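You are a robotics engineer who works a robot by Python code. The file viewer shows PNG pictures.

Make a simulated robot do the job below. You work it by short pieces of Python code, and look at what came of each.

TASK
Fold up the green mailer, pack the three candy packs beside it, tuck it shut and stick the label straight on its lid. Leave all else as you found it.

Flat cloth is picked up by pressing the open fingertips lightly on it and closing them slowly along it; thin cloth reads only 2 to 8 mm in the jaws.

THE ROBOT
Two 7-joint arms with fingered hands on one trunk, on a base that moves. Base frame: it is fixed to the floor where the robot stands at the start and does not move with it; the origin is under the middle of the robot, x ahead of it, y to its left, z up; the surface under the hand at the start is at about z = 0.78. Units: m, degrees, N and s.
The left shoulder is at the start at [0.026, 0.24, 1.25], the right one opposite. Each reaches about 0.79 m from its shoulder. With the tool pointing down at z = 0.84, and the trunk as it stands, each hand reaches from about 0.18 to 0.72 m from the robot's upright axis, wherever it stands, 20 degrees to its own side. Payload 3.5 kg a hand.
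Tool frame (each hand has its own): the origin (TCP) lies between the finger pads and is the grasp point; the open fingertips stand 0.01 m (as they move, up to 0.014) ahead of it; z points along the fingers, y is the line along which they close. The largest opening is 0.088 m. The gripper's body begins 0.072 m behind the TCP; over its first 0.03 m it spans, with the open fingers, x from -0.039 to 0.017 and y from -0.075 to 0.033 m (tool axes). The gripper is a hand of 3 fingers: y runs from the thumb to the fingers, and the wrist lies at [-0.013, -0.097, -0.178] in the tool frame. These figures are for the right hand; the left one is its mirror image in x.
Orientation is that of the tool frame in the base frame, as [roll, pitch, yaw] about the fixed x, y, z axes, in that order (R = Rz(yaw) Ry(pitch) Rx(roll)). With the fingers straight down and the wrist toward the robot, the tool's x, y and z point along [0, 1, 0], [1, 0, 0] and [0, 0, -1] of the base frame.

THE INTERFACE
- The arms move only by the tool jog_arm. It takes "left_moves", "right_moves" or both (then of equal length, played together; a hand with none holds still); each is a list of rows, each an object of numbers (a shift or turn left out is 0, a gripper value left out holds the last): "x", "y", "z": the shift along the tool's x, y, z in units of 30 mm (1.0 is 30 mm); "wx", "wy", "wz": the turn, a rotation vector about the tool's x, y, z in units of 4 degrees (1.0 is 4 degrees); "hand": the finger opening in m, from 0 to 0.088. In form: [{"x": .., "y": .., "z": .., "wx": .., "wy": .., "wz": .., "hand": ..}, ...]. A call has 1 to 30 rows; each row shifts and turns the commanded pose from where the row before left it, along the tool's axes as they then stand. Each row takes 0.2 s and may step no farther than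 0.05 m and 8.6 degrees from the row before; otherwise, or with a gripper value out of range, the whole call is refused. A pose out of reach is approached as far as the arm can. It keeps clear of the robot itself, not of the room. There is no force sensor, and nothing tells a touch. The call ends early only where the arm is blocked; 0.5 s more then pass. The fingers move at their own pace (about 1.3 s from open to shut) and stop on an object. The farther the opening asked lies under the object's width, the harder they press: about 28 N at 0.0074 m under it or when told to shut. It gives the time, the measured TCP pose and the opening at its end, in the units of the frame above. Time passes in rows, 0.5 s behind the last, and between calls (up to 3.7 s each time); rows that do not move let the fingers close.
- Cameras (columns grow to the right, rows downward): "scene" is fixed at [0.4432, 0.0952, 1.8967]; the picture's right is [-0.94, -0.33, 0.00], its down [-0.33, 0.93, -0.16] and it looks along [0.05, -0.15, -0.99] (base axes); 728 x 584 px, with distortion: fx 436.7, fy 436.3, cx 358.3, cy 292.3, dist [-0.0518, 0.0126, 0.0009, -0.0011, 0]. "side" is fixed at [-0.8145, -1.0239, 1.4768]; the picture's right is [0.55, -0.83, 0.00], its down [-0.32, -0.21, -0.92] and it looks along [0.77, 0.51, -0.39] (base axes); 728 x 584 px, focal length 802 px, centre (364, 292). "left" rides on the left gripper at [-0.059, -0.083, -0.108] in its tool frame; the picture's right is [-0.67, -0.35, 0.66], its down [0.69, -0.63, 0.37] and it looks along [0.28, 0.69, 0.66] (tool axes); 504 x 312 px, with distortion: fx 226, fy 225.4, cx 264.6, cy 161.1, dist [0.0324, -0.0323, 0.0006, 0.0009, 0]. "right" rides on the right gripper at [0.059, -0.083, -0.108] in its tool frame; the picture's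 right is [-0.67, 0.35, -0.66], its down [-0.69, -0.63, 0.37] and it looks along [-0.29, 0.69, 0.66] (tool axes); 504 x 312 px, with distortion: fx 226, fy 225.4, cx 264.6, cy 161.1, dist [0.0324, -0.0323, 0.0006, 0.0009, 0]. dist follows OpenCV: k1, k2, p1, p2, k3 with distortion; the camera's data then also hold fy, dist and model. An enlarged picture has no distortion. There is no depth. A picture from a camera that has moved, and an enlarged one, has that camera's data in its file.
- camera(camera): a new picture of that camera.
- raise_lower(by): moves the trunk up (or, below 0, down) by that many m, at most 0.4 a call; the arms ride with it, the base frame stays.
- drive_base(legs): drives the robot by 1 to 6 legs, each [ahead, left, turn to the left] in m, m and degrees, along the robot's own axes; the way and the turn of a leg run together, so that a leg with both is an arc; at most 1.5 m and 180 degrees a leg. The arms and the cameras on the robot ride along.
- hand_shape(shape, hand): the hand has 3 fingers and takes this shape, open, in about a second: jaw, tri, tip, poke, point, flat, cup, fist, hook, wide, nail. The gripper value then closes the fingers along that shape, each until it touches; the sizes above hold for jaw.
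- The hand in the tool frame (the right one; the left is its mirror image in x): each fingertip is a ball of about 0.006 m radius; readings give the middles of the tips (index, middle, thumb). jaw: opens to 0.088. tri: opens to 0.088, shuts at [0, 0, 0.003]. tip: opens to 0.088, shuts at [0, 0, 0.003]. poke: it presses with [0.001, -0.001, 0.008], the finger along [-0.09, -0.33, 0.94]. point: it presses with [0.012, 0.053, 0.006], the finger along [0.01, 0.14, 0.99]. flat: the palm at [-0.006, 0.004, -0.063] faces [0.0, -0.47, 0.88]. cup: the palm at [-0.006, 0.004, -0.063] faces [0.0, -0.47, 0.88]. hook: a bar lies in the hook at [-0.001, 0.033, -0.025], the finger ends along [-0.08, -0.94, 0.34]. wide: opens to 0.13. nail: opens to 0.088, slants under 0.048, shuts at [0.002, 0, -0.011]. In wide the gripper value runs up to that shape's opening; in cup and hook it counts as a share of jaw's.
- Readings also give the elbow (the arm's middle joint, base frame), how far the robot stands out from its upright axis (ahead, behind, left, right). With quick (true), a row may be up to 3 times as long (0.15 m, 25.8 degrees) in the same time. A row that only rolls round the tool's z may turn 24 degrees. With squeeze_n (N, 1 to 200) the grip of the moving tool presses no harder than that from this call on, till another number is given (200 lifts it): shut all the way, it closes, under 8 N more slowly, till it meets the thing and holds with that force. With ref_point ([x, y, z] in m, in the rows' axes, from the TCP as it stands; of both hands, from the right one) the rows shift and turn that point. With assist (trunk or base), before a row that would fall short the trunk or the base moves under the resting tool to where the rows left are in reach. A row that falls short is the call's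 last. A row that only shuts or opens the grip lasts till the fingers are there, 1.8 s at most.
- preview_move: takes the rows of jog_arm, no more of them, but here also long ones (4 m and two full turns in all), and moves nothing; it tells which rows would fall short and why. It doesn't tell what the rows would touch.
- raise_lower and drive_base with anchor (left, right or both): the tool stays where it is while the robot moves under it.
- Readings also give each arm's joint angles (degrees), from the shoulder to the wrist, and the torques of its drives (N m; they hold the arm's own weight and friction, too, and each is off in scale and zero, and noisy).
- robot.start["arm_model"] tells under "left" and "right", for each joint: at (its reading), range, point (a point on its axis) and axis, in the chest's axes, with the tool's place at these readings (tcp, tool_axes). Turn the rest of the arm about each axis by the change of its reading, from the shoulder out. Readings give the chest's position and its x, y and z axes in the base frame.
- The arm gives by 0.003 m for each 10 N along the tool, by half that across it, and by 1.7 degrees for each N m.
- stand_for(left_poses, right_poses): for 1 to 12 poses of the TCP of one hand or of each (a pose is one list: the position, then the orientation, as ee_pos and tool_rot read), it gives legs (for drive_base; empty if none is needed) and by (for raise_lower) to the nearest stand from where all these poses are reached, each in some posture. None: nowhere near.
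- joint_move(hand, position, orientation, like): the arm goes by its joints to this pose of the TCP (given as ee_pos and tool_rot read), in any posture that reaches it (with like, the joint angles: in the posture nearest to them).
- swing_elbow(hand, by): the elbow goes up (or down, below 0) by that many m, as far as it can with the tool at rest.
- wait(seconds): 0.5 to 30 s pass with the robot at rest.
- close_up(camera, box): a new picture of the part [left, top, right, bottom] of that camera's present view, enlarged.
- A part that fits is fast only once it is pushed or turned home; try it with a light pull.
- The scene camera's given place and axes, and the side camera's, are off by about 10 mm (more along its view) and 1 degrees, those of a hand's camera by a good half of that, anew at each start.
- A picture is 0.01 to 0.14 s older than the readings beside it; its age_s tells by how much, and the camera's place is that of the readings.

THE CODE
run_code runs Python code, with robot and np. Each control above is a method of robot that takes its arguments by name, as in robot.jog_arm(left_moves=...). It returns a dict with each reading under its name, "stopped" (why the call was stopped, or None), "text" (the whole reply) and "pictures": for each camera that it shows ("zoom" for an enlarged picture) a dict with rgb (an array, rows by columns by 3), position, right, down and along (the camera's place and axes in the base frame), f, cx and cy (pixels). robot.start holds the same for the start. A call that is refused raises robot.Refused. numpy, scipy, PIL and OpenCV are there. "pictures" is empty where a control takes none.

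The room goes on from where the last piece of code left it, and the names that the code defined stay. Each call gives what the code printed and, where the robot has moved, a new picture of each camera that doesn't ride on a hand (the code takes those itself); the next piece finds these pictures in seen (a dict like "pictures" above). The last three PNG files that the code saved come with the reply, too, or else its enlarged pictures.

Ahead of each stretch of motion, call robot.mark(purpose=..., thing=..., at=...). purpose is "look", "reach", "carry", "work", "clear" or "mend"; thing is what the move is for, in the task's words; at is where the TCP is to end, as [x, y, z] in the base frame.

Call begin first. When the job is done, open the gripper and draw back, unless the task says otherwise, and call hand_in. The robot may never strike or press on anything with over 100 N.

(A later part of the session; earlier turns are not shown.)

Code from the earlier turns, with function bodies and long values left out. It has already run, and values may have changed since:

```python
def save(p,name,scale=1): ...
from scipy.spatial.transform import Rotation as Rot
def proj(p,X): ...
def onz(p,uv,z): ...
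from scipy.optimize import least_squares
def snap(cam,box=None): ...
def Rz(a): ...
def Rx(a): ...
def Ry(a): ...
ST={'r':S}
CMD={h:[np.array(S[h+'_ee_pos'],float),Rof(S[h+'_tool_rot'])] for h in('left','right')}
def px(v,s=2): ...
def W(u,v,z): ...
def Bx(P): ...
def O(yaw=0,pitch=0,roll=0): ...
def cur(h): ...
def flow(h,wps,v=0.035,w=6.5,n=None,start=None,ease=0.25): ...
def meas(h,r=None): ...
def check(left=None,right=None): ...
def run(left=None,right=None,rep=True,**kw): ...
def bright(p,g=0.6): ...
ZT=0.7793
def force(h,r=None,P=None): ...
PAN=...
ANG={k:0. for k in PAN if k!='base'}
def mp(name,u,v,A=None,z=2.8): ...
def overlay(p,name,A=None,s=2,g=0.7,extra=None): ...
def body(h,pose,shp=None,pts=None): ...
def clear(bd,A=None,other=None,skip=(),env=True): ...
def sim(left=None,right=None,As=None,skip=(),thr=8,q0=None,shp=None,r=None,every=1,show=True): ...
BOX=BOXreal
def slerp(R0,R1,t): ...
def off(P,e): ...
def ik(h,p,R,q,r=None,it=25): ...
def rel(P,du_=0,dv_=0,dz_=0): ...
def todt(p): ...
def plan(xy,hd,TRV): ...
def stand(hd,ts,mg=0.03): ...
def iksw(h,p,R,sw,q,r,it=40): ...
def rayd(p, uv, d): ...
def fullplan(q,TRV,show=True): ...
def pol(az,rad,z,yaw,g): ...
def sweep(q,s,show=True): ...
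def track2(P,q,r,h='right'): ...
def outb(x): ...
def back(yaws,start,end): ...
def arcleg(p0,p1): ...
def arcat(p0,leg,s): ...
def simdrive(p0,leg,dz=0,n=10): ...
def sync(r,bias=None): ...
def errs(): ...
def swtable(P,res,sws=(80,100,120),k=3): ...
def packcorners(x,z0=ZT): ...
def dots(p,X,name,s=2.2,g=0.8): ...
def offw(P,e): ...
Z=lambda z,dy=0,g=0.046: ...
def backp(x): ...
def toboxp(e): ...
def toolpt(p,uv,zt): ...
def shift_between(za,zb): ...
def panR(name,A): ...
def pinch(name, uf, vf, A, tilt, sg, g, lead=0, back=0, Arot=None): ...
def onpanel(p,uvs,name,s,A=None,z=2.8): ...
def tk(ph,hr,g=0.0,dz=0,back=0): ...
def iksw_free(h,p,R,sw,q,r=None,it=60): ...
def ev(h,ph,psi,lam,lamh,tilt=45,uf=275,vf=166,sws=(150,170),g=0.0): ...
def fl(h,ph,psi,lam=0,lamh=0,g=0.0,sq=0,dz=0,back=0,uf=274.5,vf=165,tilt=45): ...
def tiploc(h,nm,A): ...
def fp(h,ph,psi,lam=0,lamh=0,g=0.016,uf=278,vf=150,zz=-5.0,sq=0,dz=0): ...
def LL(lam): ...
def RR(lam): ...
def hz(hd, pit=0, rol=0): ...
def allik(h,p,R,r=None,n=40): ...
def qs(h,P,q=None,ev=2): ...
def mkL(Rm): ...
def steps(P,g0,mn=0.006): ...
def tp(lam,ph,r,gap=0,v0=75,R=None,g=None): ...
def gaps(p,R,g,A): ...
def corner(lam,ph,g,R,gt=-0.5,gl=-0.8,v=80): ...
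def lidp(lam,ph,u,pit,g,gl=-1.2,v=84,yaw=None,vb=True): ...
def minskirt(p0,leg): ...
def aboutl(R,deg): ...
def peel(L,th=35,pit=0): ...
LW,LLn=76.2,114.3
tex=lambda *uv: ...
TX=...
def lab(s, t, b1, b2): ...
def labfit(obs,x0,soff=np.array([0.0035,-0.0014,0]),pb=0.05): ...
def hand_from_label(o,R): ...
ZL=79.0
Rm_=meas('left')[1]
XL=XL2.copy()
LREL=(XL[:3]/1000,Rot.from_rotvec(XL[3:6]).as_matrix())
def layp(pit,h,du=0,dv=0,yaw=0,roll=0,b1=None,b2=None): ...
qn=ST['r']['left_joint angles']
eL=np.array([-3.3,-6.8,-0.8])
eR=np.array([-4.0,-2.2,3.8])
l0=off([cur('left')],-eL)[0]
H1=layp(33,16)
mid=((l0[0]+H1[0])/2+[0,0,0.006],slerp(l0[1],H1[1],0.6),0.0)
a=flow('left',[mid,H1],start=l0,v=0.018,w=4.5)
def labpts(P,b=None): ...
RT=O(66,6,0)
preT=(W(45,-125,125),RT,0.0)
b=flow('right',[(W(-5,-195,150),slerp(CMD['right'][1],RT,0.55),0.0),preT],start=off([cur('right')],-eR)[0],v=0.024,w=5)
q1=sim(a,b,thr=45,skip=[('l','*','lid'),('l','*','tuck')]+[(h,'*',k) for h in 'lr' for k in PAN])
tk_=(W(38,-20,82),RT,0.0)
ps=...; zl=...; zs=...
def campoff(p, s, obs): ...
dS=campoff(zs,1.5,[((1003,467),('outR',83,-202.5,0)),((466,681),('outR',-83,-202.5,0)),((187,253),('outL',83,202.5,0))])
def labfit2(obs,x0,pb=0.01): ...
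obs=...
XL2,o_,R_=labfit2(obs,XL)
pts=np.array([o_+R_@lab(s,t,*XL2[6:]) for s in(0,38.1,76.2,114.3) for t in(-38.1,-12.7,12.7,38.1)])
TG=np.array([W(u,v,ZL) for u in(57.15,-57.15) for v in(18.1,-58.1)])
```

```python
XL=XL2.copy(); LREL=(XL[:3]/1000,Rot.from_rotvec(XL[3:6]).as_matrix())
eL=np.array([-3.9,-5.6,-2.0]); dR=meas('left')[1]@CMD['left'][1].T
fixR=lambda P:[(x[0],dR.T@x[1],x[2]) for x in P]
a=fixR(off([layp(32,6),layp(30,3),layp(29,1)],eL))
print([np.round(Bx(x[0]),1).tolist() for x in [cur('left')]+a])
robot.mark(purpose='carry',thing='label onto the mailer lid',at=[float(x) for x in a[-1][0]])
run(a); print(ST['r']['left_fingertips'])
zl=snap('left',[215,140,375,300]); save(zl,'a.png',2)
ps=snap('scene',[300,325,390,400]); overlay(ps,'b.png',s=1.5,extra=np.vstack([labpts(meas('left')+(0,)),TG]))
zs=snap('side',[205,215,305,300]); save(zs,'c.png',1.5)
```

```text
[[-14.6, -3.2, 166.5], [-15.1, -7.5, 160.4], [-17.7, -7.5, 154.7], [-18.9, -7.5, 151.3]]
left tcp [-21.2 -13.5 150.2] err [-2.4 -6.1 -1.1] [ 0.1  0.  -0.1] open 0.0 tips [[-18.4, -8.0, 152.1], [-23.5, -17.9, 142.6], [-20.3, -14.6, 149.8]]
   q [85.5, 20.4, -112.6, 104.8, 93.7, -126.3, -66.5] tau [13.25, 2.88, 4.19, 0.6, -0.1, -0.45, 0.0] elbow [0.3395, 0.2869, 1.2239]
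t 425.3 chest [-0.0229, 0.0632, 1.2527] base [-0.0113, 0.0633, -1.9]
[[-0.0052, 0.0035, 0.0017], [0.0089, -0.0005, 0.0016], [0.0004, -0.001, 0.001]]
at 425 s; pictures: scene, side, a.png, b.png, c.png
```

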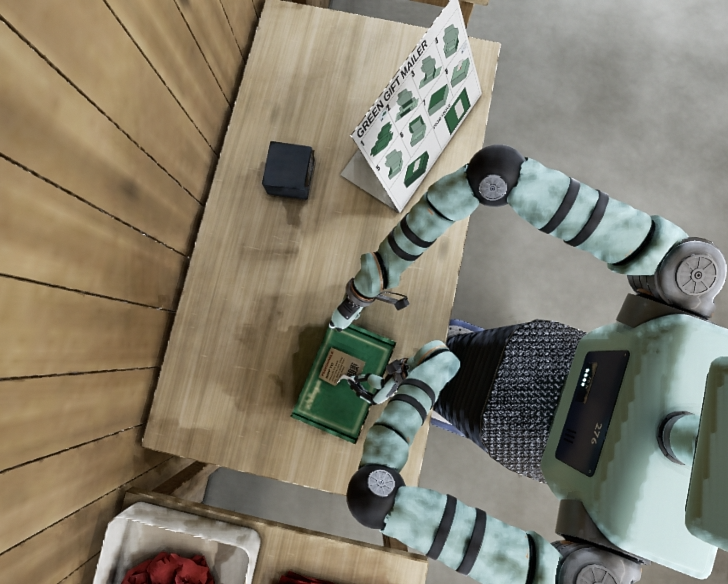

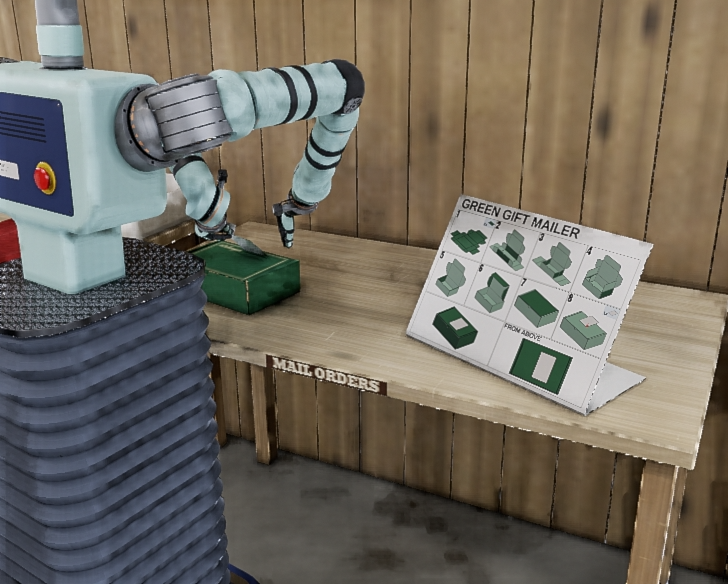

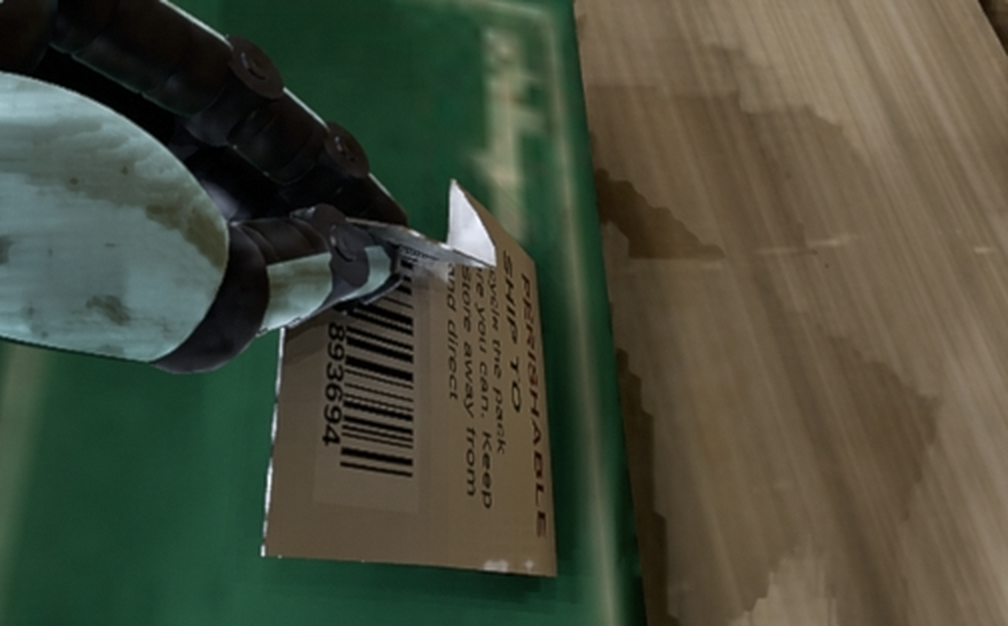

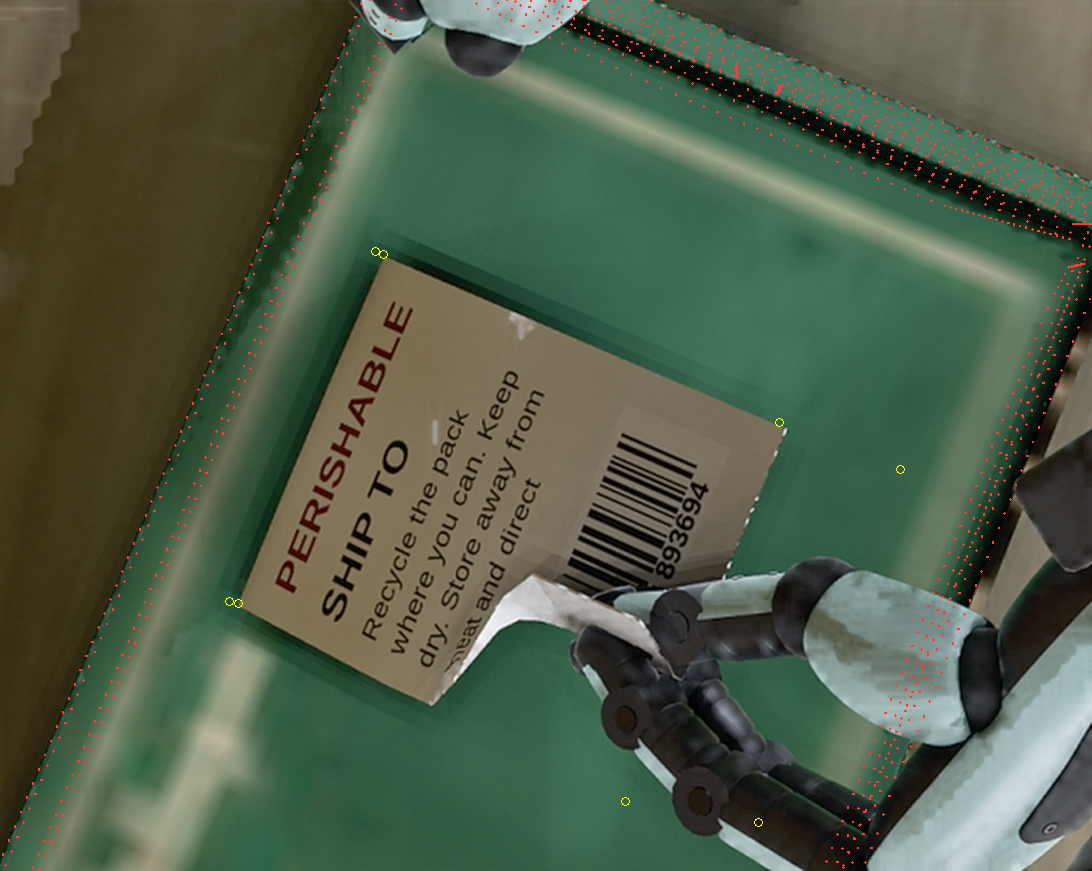

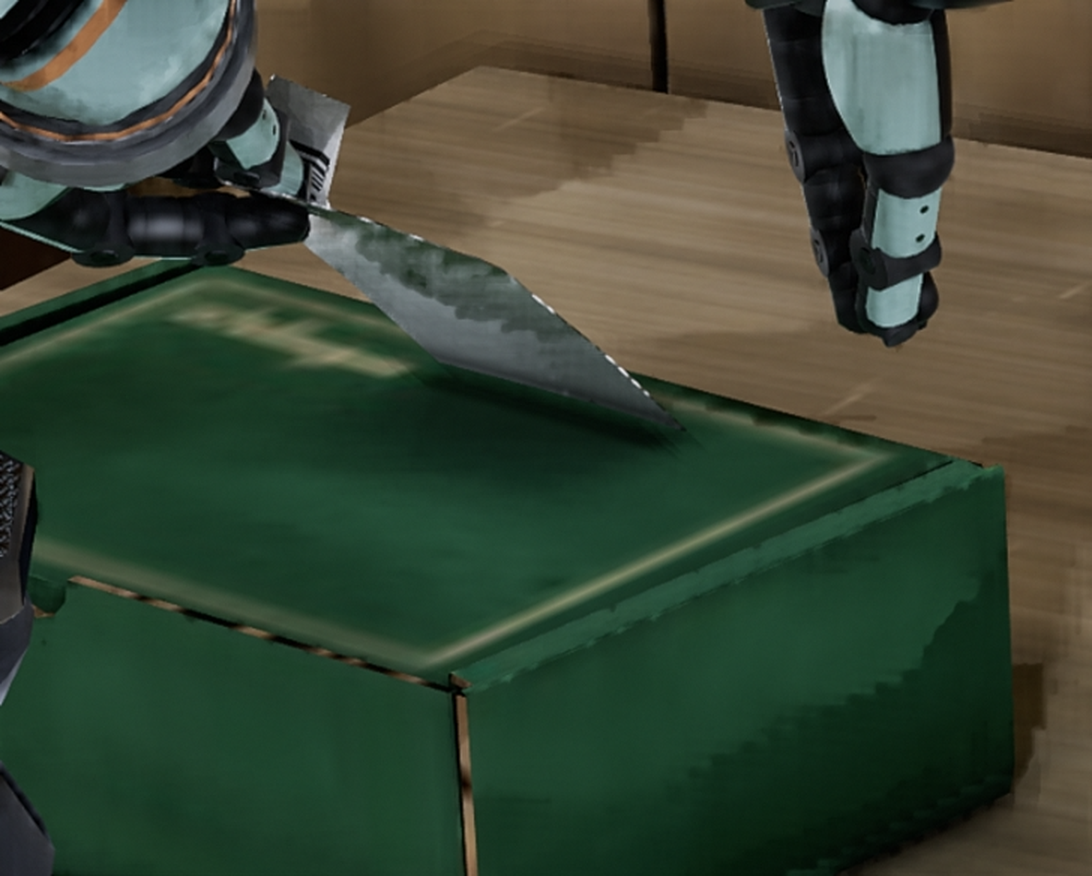

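```python
eL=np.array([-3.0,-6.0,-1.2])
a=fixR(off([layp(29,0,du=0.5,dv=-0.5,b1=b1,b2=b2) if i==0 else layp(p_,0,du=0.3,dv=-0.5,b1=b1,b2=b2) for i,(p_,b1,b2) in enumerate([(29,9,6),(28.5,5,3),(28,0,0),(27,-5,-4),(26.5,-9,-7),(26,-11,-8)])],eL))
print([np.round(Bx(x[0]),1).tolist() for x in [cur('left')]+a]); sim(off(a,-eL),None,thr=14)
if check(a):
    robot.mark(purpose='carry',thing='label onto the mailer lid',at=[float(x) for x in a[-1][0]])
    run(a); print(ST['r']['left_fingertips'])
    zl=snap('left',[215,140,375,300]); save(zl,'a.png',2)
    ps=snap('scene',[300,325,390,400]); overlay(ps,'b.png',s=1.5,extra=TG)
    zs=snap('side',[205,215,305,300]); save(zs,'c.png',1.5)
```

```text
[[-18.9, -7.5, 151.3], [-22.1, -7.6, 146.5], [-27.4, -7.6, 140.1], [-32.4, -7.6, 131.9], [-37.0, -7.6, 121.8], [-39.4, -7.6, 113.9], [-40.3, -7.6, 109.8]]
5  L mtip/lid:11
{'left': [80.0, 16.0, -117.0, 101.0, 90.0, -127.0, -60.0], 'right': [95.0, 29.0, -125.0, 81.0, 46.0, 4.0, 57.0]}
left tcp [-44.3 -13.6 108.8] err [-4.  -6.1 -1. ] [-0.   0.1 -0. ] open 0.0 tips [[-40.8, -9.4, 111.2], [-46.5, -17.8, 99.6], [-43.3, -14.7, 108.4]]
   q [80.1, 15.5, -117.0, 101.3, 90.0, -128.0, -59.2] tau [12.17, 2.74, 3.61, 0.86, -0.11, -0.35, -0.07] elbow [0.3323, 0.2724, 1.1848]
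t 427.1 chest [-0.023, 0.063, 1.2524] base [-0.0112, 0.0633, -1.9]
[[-0.0052, 0.0021, 0.0022], [0.0102, 0.0004, 0.0019], [0.0004, -0.001, 0.001]]
at 427 s; pictures: scene, side, a.png, b.png, c.png
```

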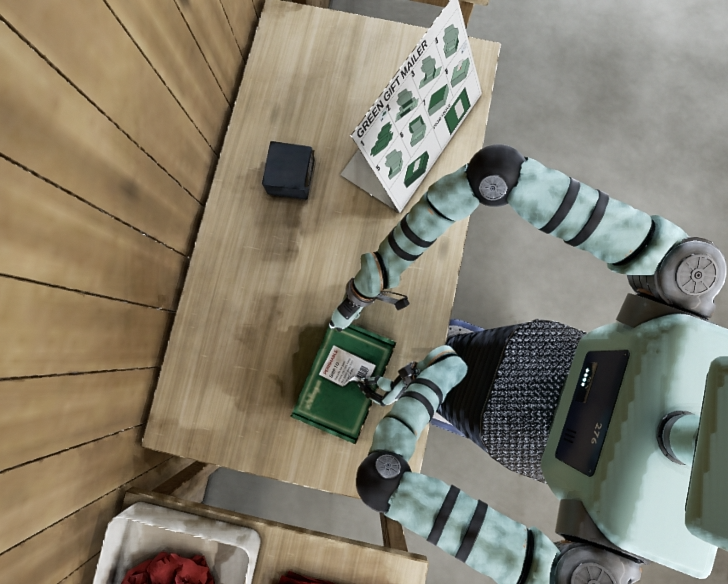

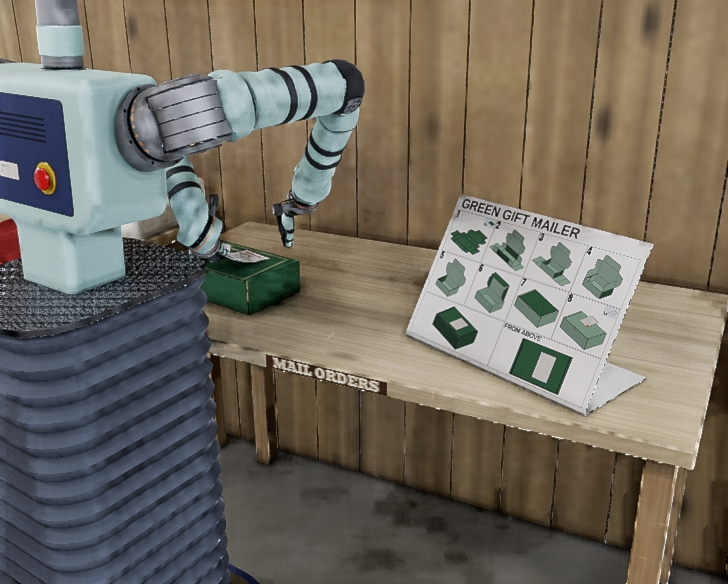

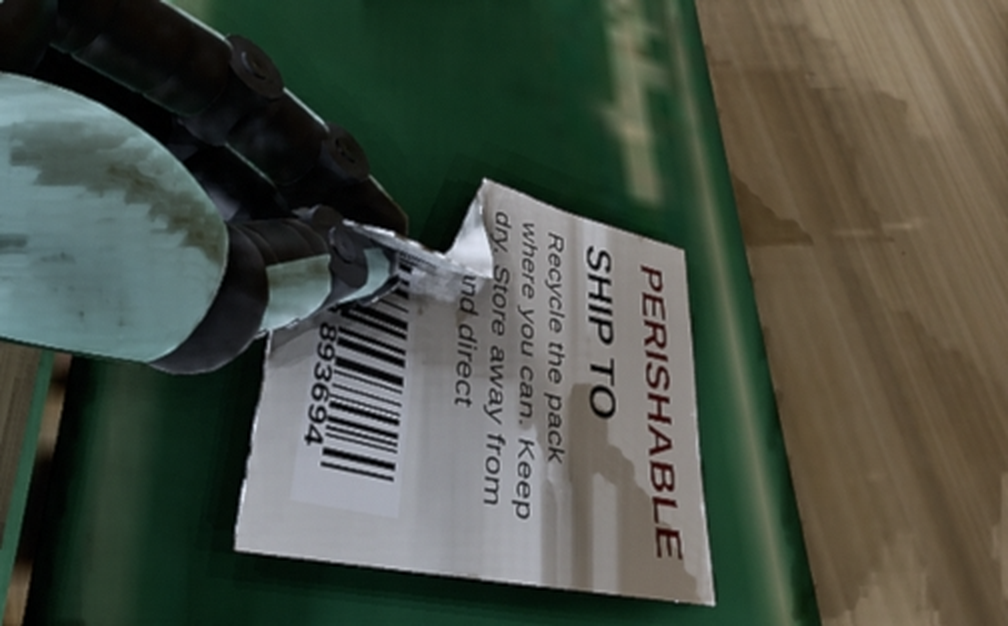

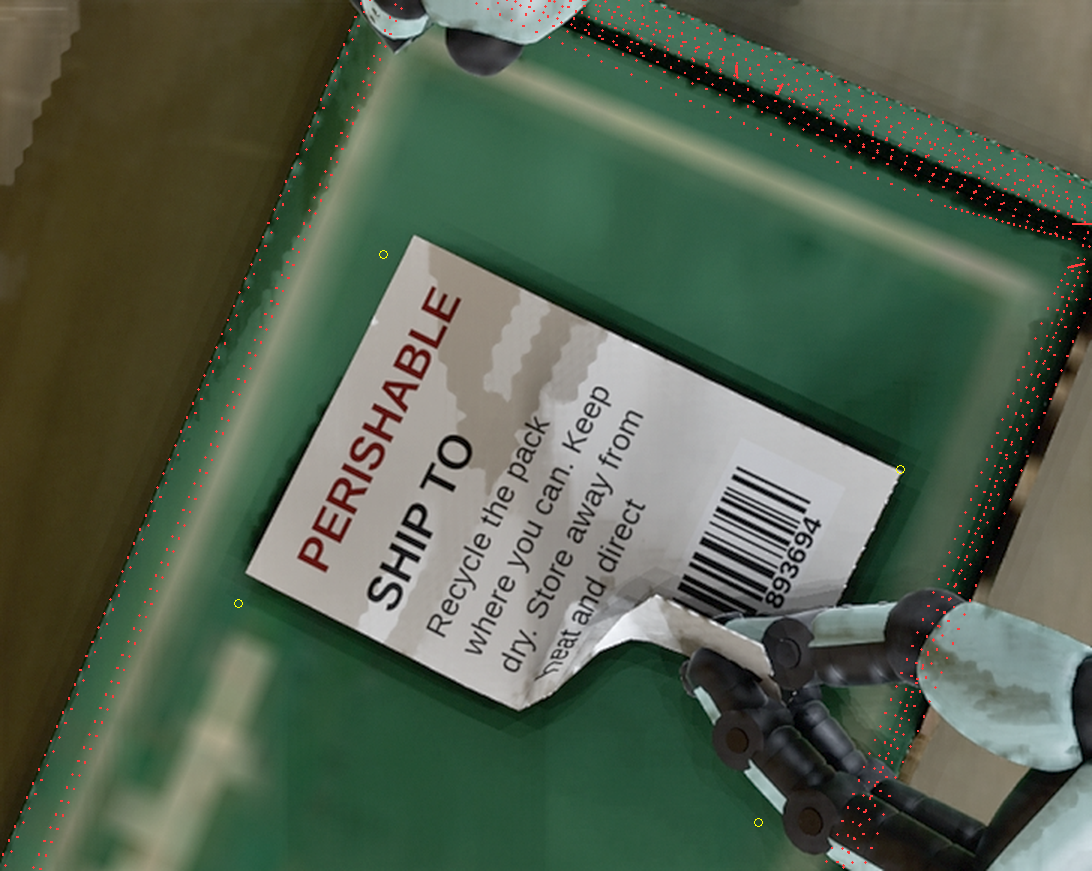

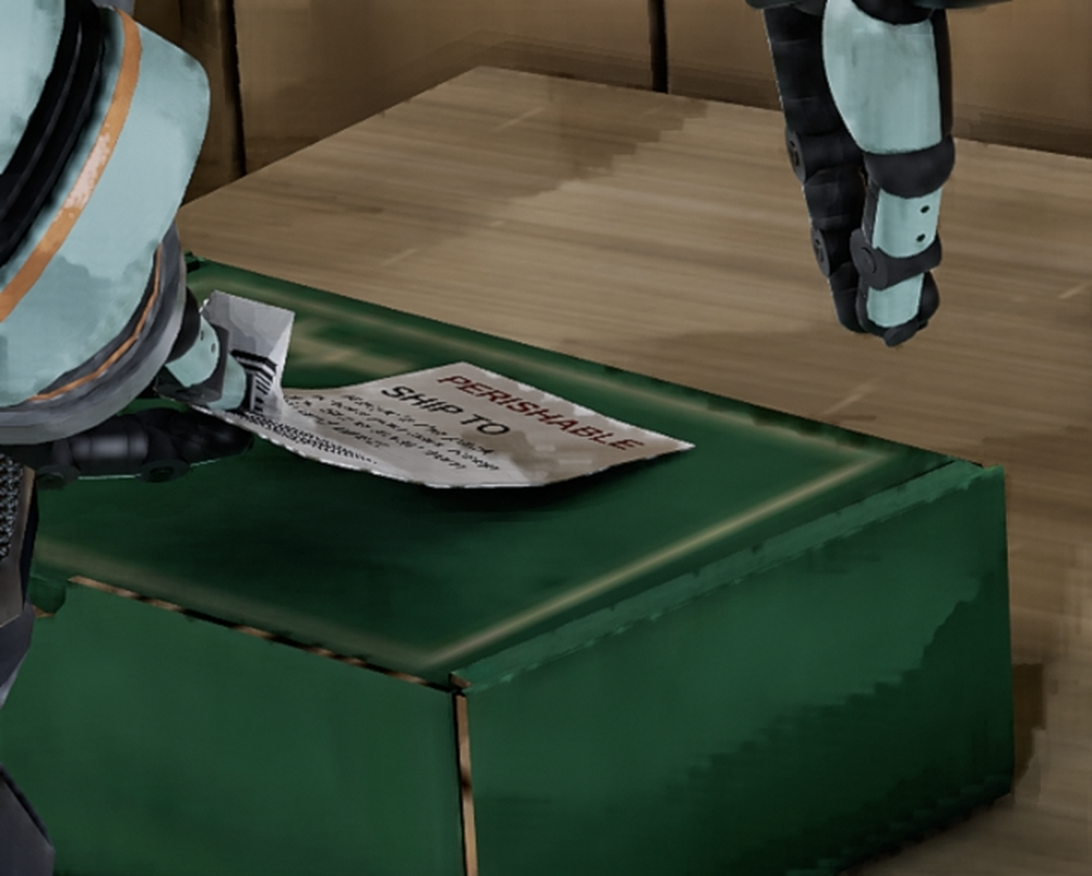

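```python
def onlid(p,uv,s,z=None): return Bx(onz(p,px(uv,s),ZT+(z or ZL)/1000)[0])
FLb,FRb=onlid(ps,(246,573),1.5),onlid(ps,(414,235),1.5); print(np.round(FLb,1),np.round(FRb,1),np.linalg.norm(FLb-FRb),np.degrees(np.arctan2(FRb[0]-FLb[0],FLb[1]-FRb[1])))
obs=[(zl,2,(685,249),'FL'),(zl,2,(715,605),'FR'),(zl,2,(235,550),'NR'),(zl,2,(391,481),'bRF'),(zl,2,(321,467),'bRN'),(zl,2,(661,268),'Pl'),(zl,2,(683,559),'Er'),
(ps,1.5,(246,573),'FL'),(ps,1.5,(414,235),'FR'),(ps,1.5,(903,472),'NR'),(ps,1.5,(741,466),'bRF'),(ps,1.5,(811,502),'bRN'),(ps,1.5,(297,558),'Pl'),(ps,1.5,(437,286),'Er'),(zs,1.5,np.array((694,446))-dS,'FR'),(zs,1.5,np.array((463,362))-dS,'FL')]
XL3,o_,R_=labfit2(obs,np.r_[XL[:6],-11,-8])
print(np.round(Bx(np.array([o_+R_@lab(s,t,*XL3[6:]) for s in(38.1,76.2) for t in(38.1,-38.1)])),1))
```

```text
[58.  11.9 79. ] [ 52.9 -64.   79. ] 76.12908976080264 -3.8572843841832243
res [0.2, 0.4, 0.6, 0.2, 0.5, 0.6, 0.2, 0.3, 0.3, 0.5, 0.4, 0.7, 0.4, 0.6, 0.2, 0.5] handcam off [-4.6  0.5 -0.6]
bends [-14.1  -4.7] rpy box [ 2.4 26.4 -2.6] TCP in label [7.8 7.3 4.7]
FL FR NR NL [[57.6, 11.8, 79.2], [52.8, -64.1, 76.3], [-56.2, -58.3, 106.3], [-51.3, 17.7, 109.2]] far edge yaw -3.7
[[-17.2  16.2  92.3]
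 [-22.1 -59.8  89.4]
 [ 19.9  14.1  84.2]
 [ 15.  -61.9  81.3]]
at 427 s; pictures: none, as the robot has not moved
```

```python
def turnabout(P,C,Rw,d=(0,0,0)): return (C+Rw@(P[0]-C)+Rz(BOX['th'])@np.array(d)/1000,Rw@P[1],P[2])
c=cur('left'); C0=W(-53.7,-20.3,107)-errs()['left']
axl=R_[:,0]
def corr(f): return turnabout(c,C0,Rz(3.3*f)@Rot.from_rotvec(-np.radians(1.2*f)*axl).as_matrix(),(1.5*f,-0.5*f,0))
a=[corr(0.4),corr(0.8),corr(1)]
robot.mark(purpose='carry',thing='label square on the mailer lid',at=[float(x) for x in a[-1][0]])
run(a)
ps=snap('scene',[300,325,390,400]); overlay(ps,'b.png',s=1.5,extra=TG)
zs=snap('side',[205,215,305,300]); save(zs,'c.png',1.5)
```

```text
left tcp [-43.1 -14.2 106.9] err [-3.9 -6.7 -2.7] [-0.1  0.1  0.1] open 0.0 tips [[-41.2, -10.4, 110.1], [-45.1, -18.7, 97.8], [-42.1, -15.2, 106.6]]
   q [80.2, 14.9, -115.8, 99.3, 92.9, -127.6, -57.8] tau [12.95, 1.91, 3.72, 0.6, -0.09, -0.41, 0.0] elbow [0.3308, 0.2696, 1.1841]
t 428.1 chest [-0.0229, 0.0631, 1.2524] base [-0.0113, 0.0633, -1.9]
at 428 s; pictures: scene, side, b.png, c.png
```

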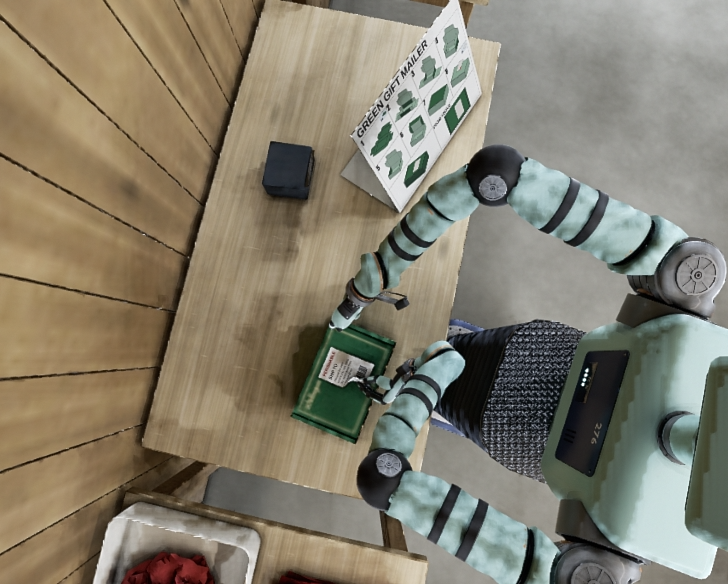

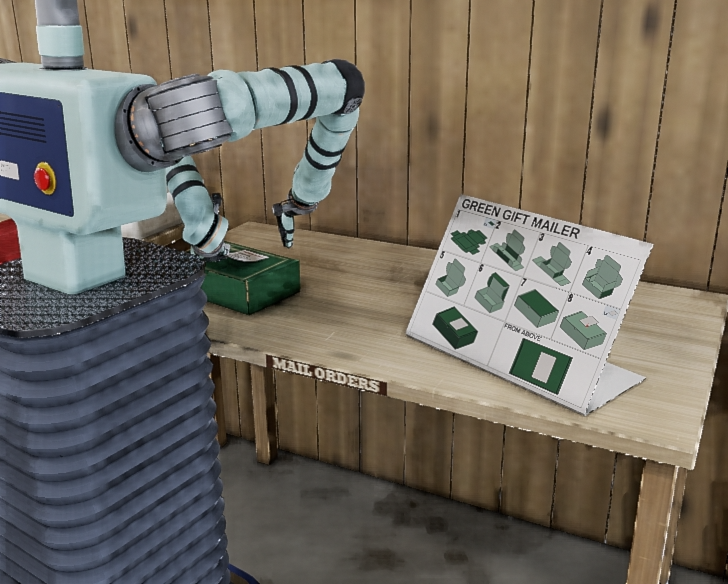

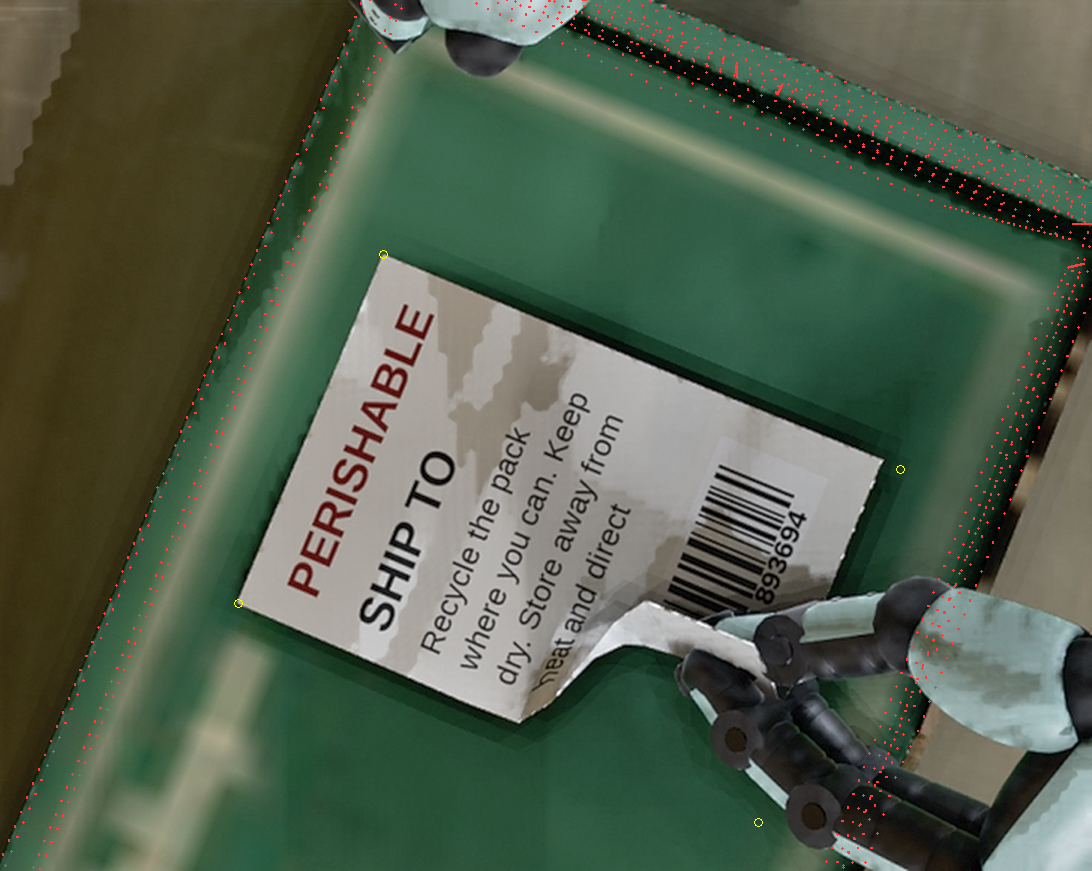

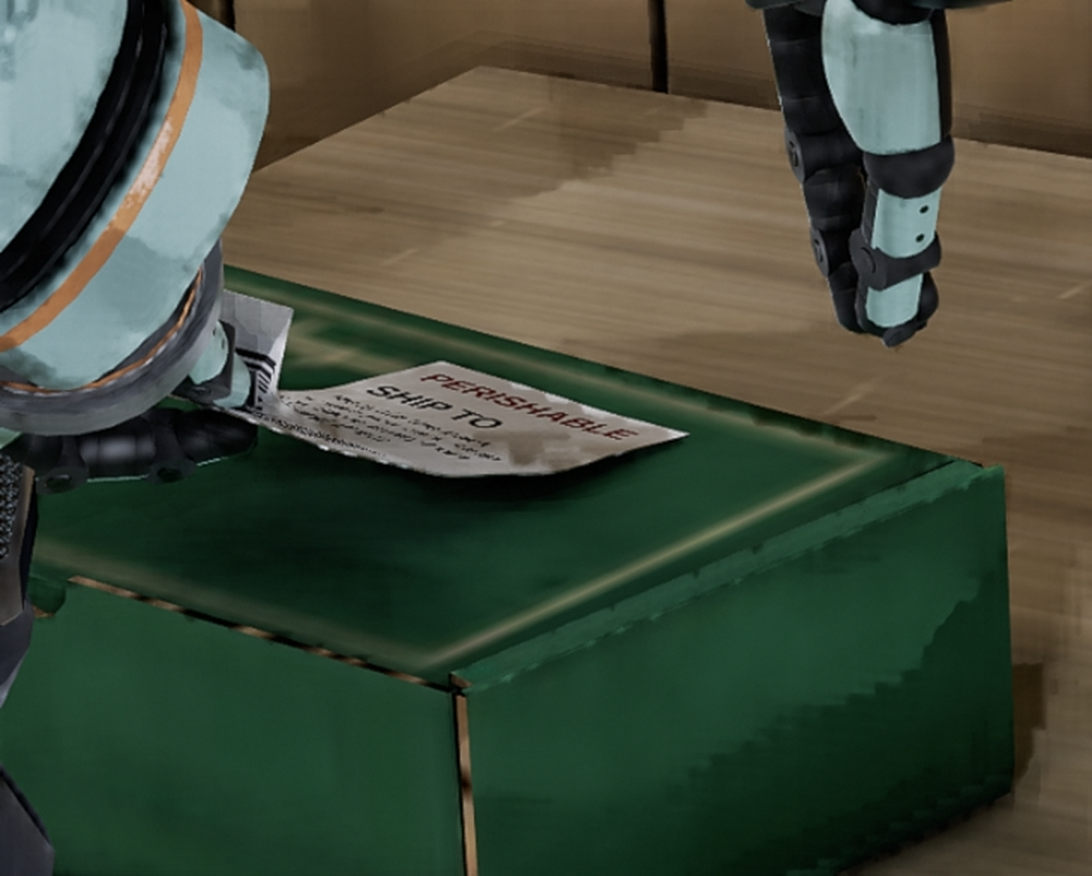

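```python
eR=np.array([-3.3,-1.9,3.9]); GD=0.04
RT=O(78,0,0)
def dab(u,v,h,R=None,g=None): return (W(u,v,78.6+9.0+h),RT if R is None else R,GD if g is None else g)
b=flow('right',[dab(38,-45,24),dab(36,-20,9),dab(36,-20,1)],start=off([cur('right')],-eR)[0],v=0.022,w=5)
b=[(x[0],x[1],GD) for x in b]+[dab(36,-20,-2),dab(36,-20,-3.5)]
c=cur('left'); a=[c]*(len(b)-4)+[rel([c],0,0,-1)[0],rel([c],0,0,-2.5)[0]]
res=qs('right',b); sim(off(a,-eL),b,thr=30,skip=[(h,'*',k) for h in 'lr' for k in PAN])
if check(a,off(b,eR)):
    robot.mark(purpose='work',thing='press the label onto the mailer lid',at=[float(x) for x in b[-1][0]])
    run(a,off(b,eR)); print(force('right'))
    zl=snap('left',[215,140,375,300]); save(bright(zl,0.7),'a.png',2)
    ps=snap('scene',[300,325,390,400]); overlay(ps,'b.png',s=1.5,extra=TG)
    zs=snap('side',[205,215,305,300]); save(zs,'c.png',1.5)
```

```text
0 [  44 -111  125] [  97   26 -128   80   47    6   59] e0 sw39
2 [ 41 -75 120] [ 102   14 -137   72   46   16   64] e0 sw27
4 [ 37 -37 109] [ 104    2 -145   61   42   25   71] e0 sw16
6 [ 36 -20  89] [ 100   -2 -146   54   37   25   76] e0 sw17
8 [ 36 -20  84] [  99   -2 -146   53   37   26   77] e0 sw17
{'left': [80.0, 15.0, -116.0, 99.0, 92.0, -127.0, -58.0], 'right': [99.0, -2.0, -146.0, 53.0, 37.0, 26.0, 77.0]}
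left tcp [-43.6 -12.7 105.1] err [-4.4 -5.3 -2. ] [-0.2  0.   0.1] open 0.0 tips [[-41.7, -8.9, 108.3], [-45.6, -17.3, 96.0], [-42.6, -13.7, 104.8]]
   q [79.5, 14.7, -115.9, 98.5, 91.9, -127.1, -58.3] tau [12.61, 1.93, 4.14, 1.6, 0.17, -0.34, -0.01] elbow [0.3306, 0.2683, 1.1823]
right tcp [ 36.3 -17.6  87.7] err [-3.   0.5  7.5] [-0.  -0.1  0. ] open 0.04 tips [[37.3, 8.6, 85.1], [50.3, 4.9, 84.1], [31.5, -44.3, 84.8]]
   q [96.5, 1.4, -138.2, 53.6, 20.8, 22.2, 86.7] tau [11.01, 3.2, 0.7, -1.16, -0.26, -0.28, 0.12] elbow [0.3132, -0.0842, 1.2425]
t 430.3 chest [-0.024, 0.0637, 1.2565] base [-0.0112, 0.0633, -1.9]
[-0.6 -2.  -6.7]
at 430 s; pictures: scene, side, a.png, b.png, c.png
```

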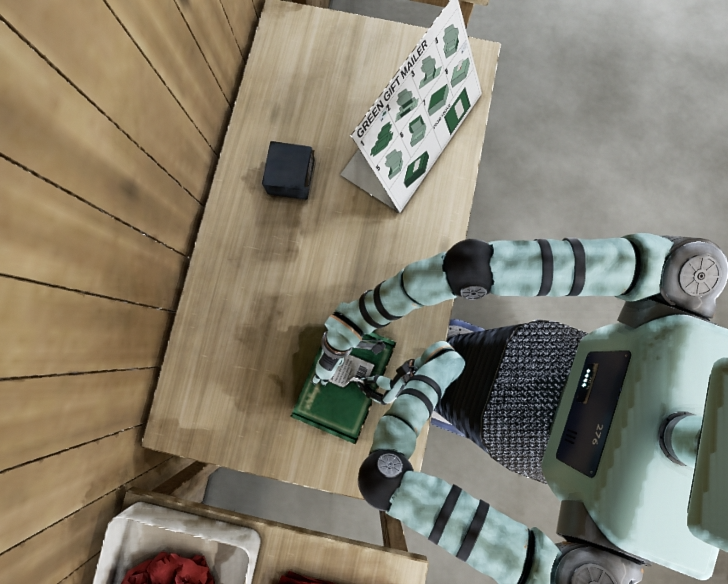

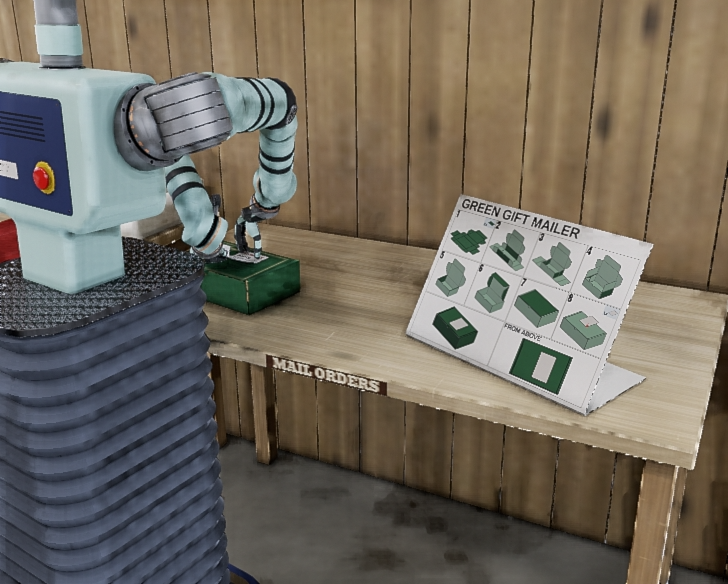

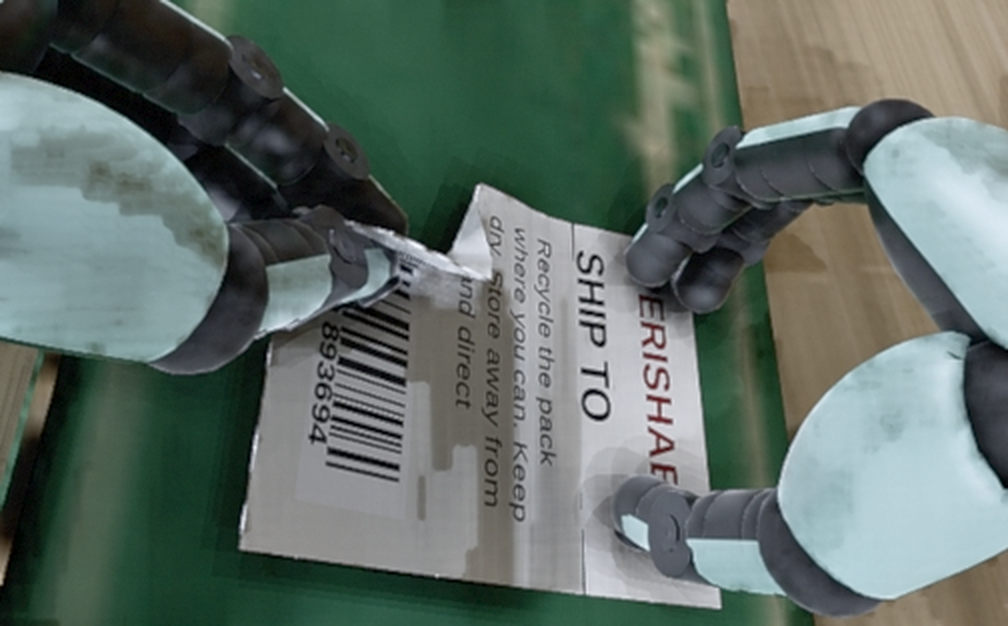

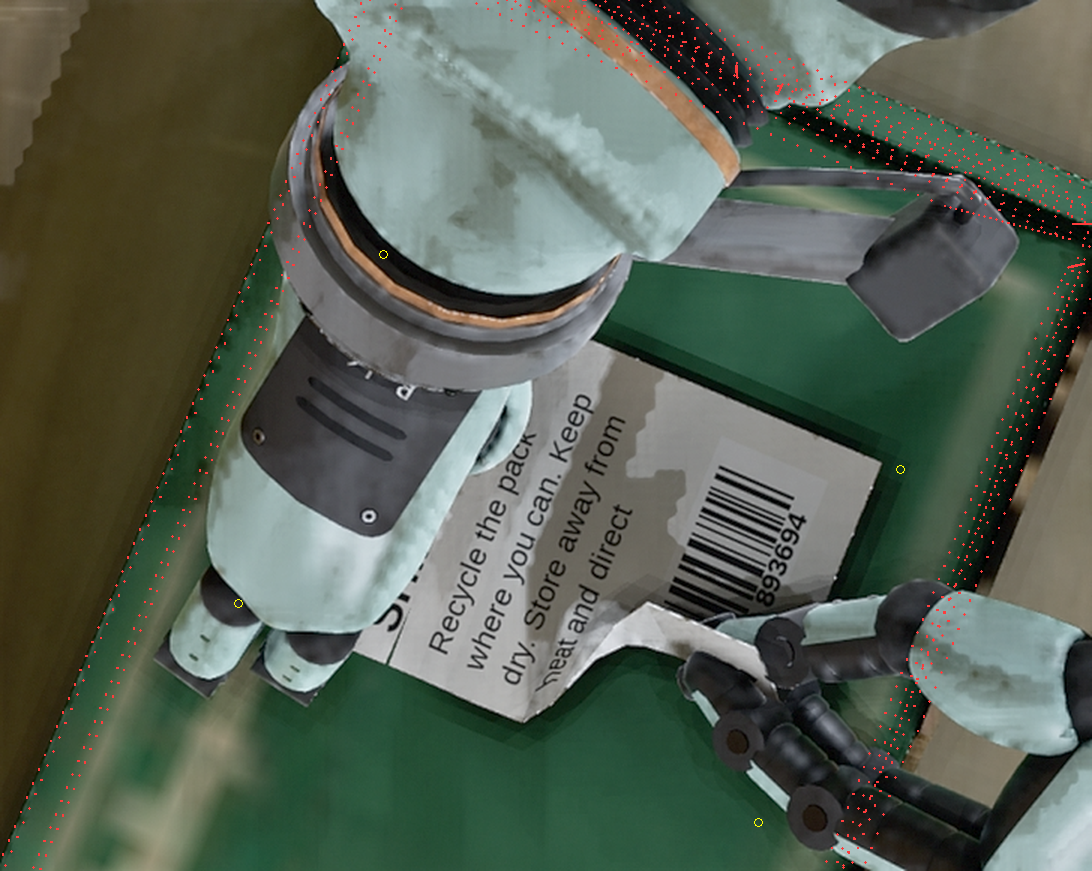

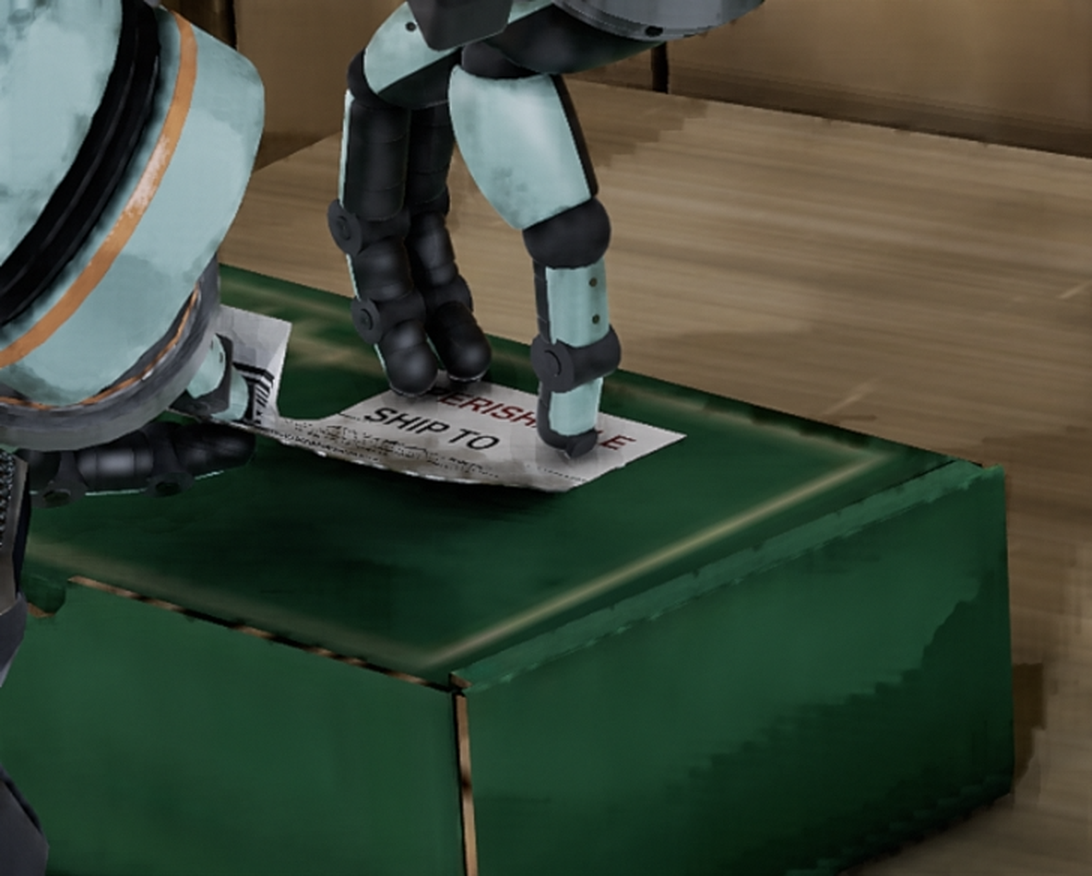

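```python
c=cur('left'); print(np.round(Rz(-BOX['th'])@c[1],2))
o=lambda P,g:(P[0],P[1],g)
a=[o(rel([c],0,0,1)[0],0.016),o(rel([c],-1,0,1.5)[0],0.016),o(rel([c],-8,0,4)[0],0.016),o(rel([c],-18,1,8)[0],0.016),o(rel([c],-28,4,12)[0],0.016),o(rel([c],-34,12,18)[0],0.016)]
sim(off(a,-eL),None,thr=12,skip=[('r','*','lid')])
if check(a):
    robot.mark(purpose='clear',thing='label',at=[float(x) for x in a[-1][0]])
    run(a)
    zl=snap('left',[215,140,375,300]); save(bright(zl,0.7),'a.png',2)
    ps=snap('scene',[300,325,390,400]); overlay(ps,'b.png',s=1.5,extra=TG)
    zs=snap('side',[205,215,305,300]); save(zs,'c.png',1.5)
```

```text
[[-0.35 -0.28  0.89]
 [-0.49  0.87  0.08]
 [-0.8  -0.41 -0.44]]
0  L mtip/lid:6 middle/tuck:12
1  L mtip/lid:7
2  L mtip/lid:9
{'left': [83.0, 15.0, -119.0, 108.0, 98.0, -130.0, -48.0], 'right': [94.0, -0.0, -140.0, 49.0, 20.0, 25.0, 87.0]}
left tcp [-76.9  -1.6 123.1] err [-3.6 -6.2 -2. ] [-0.2  0.   0.1] open 0.017 tips [[-75.9, 14.8, 118.9], [-81.3, 6.4, 108.8], [-69.1, -14.5, 127.9]]
   q [83.7, 14.9, -119.2, 108.0, 98.4, -129.9, -48.1] tau [11.71, 2.02, 3.23, 1.09, 0.02, -0.37, 0.0] elbow [0.3329, 0.2634, 1.2025]
t 433.6 chest [-0.025, 0.0647, 1.2545] base [-0.0113, 0.0633, -1.9]
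at 434 s; pictures: scene, side, a.png, b.png, c.png
```

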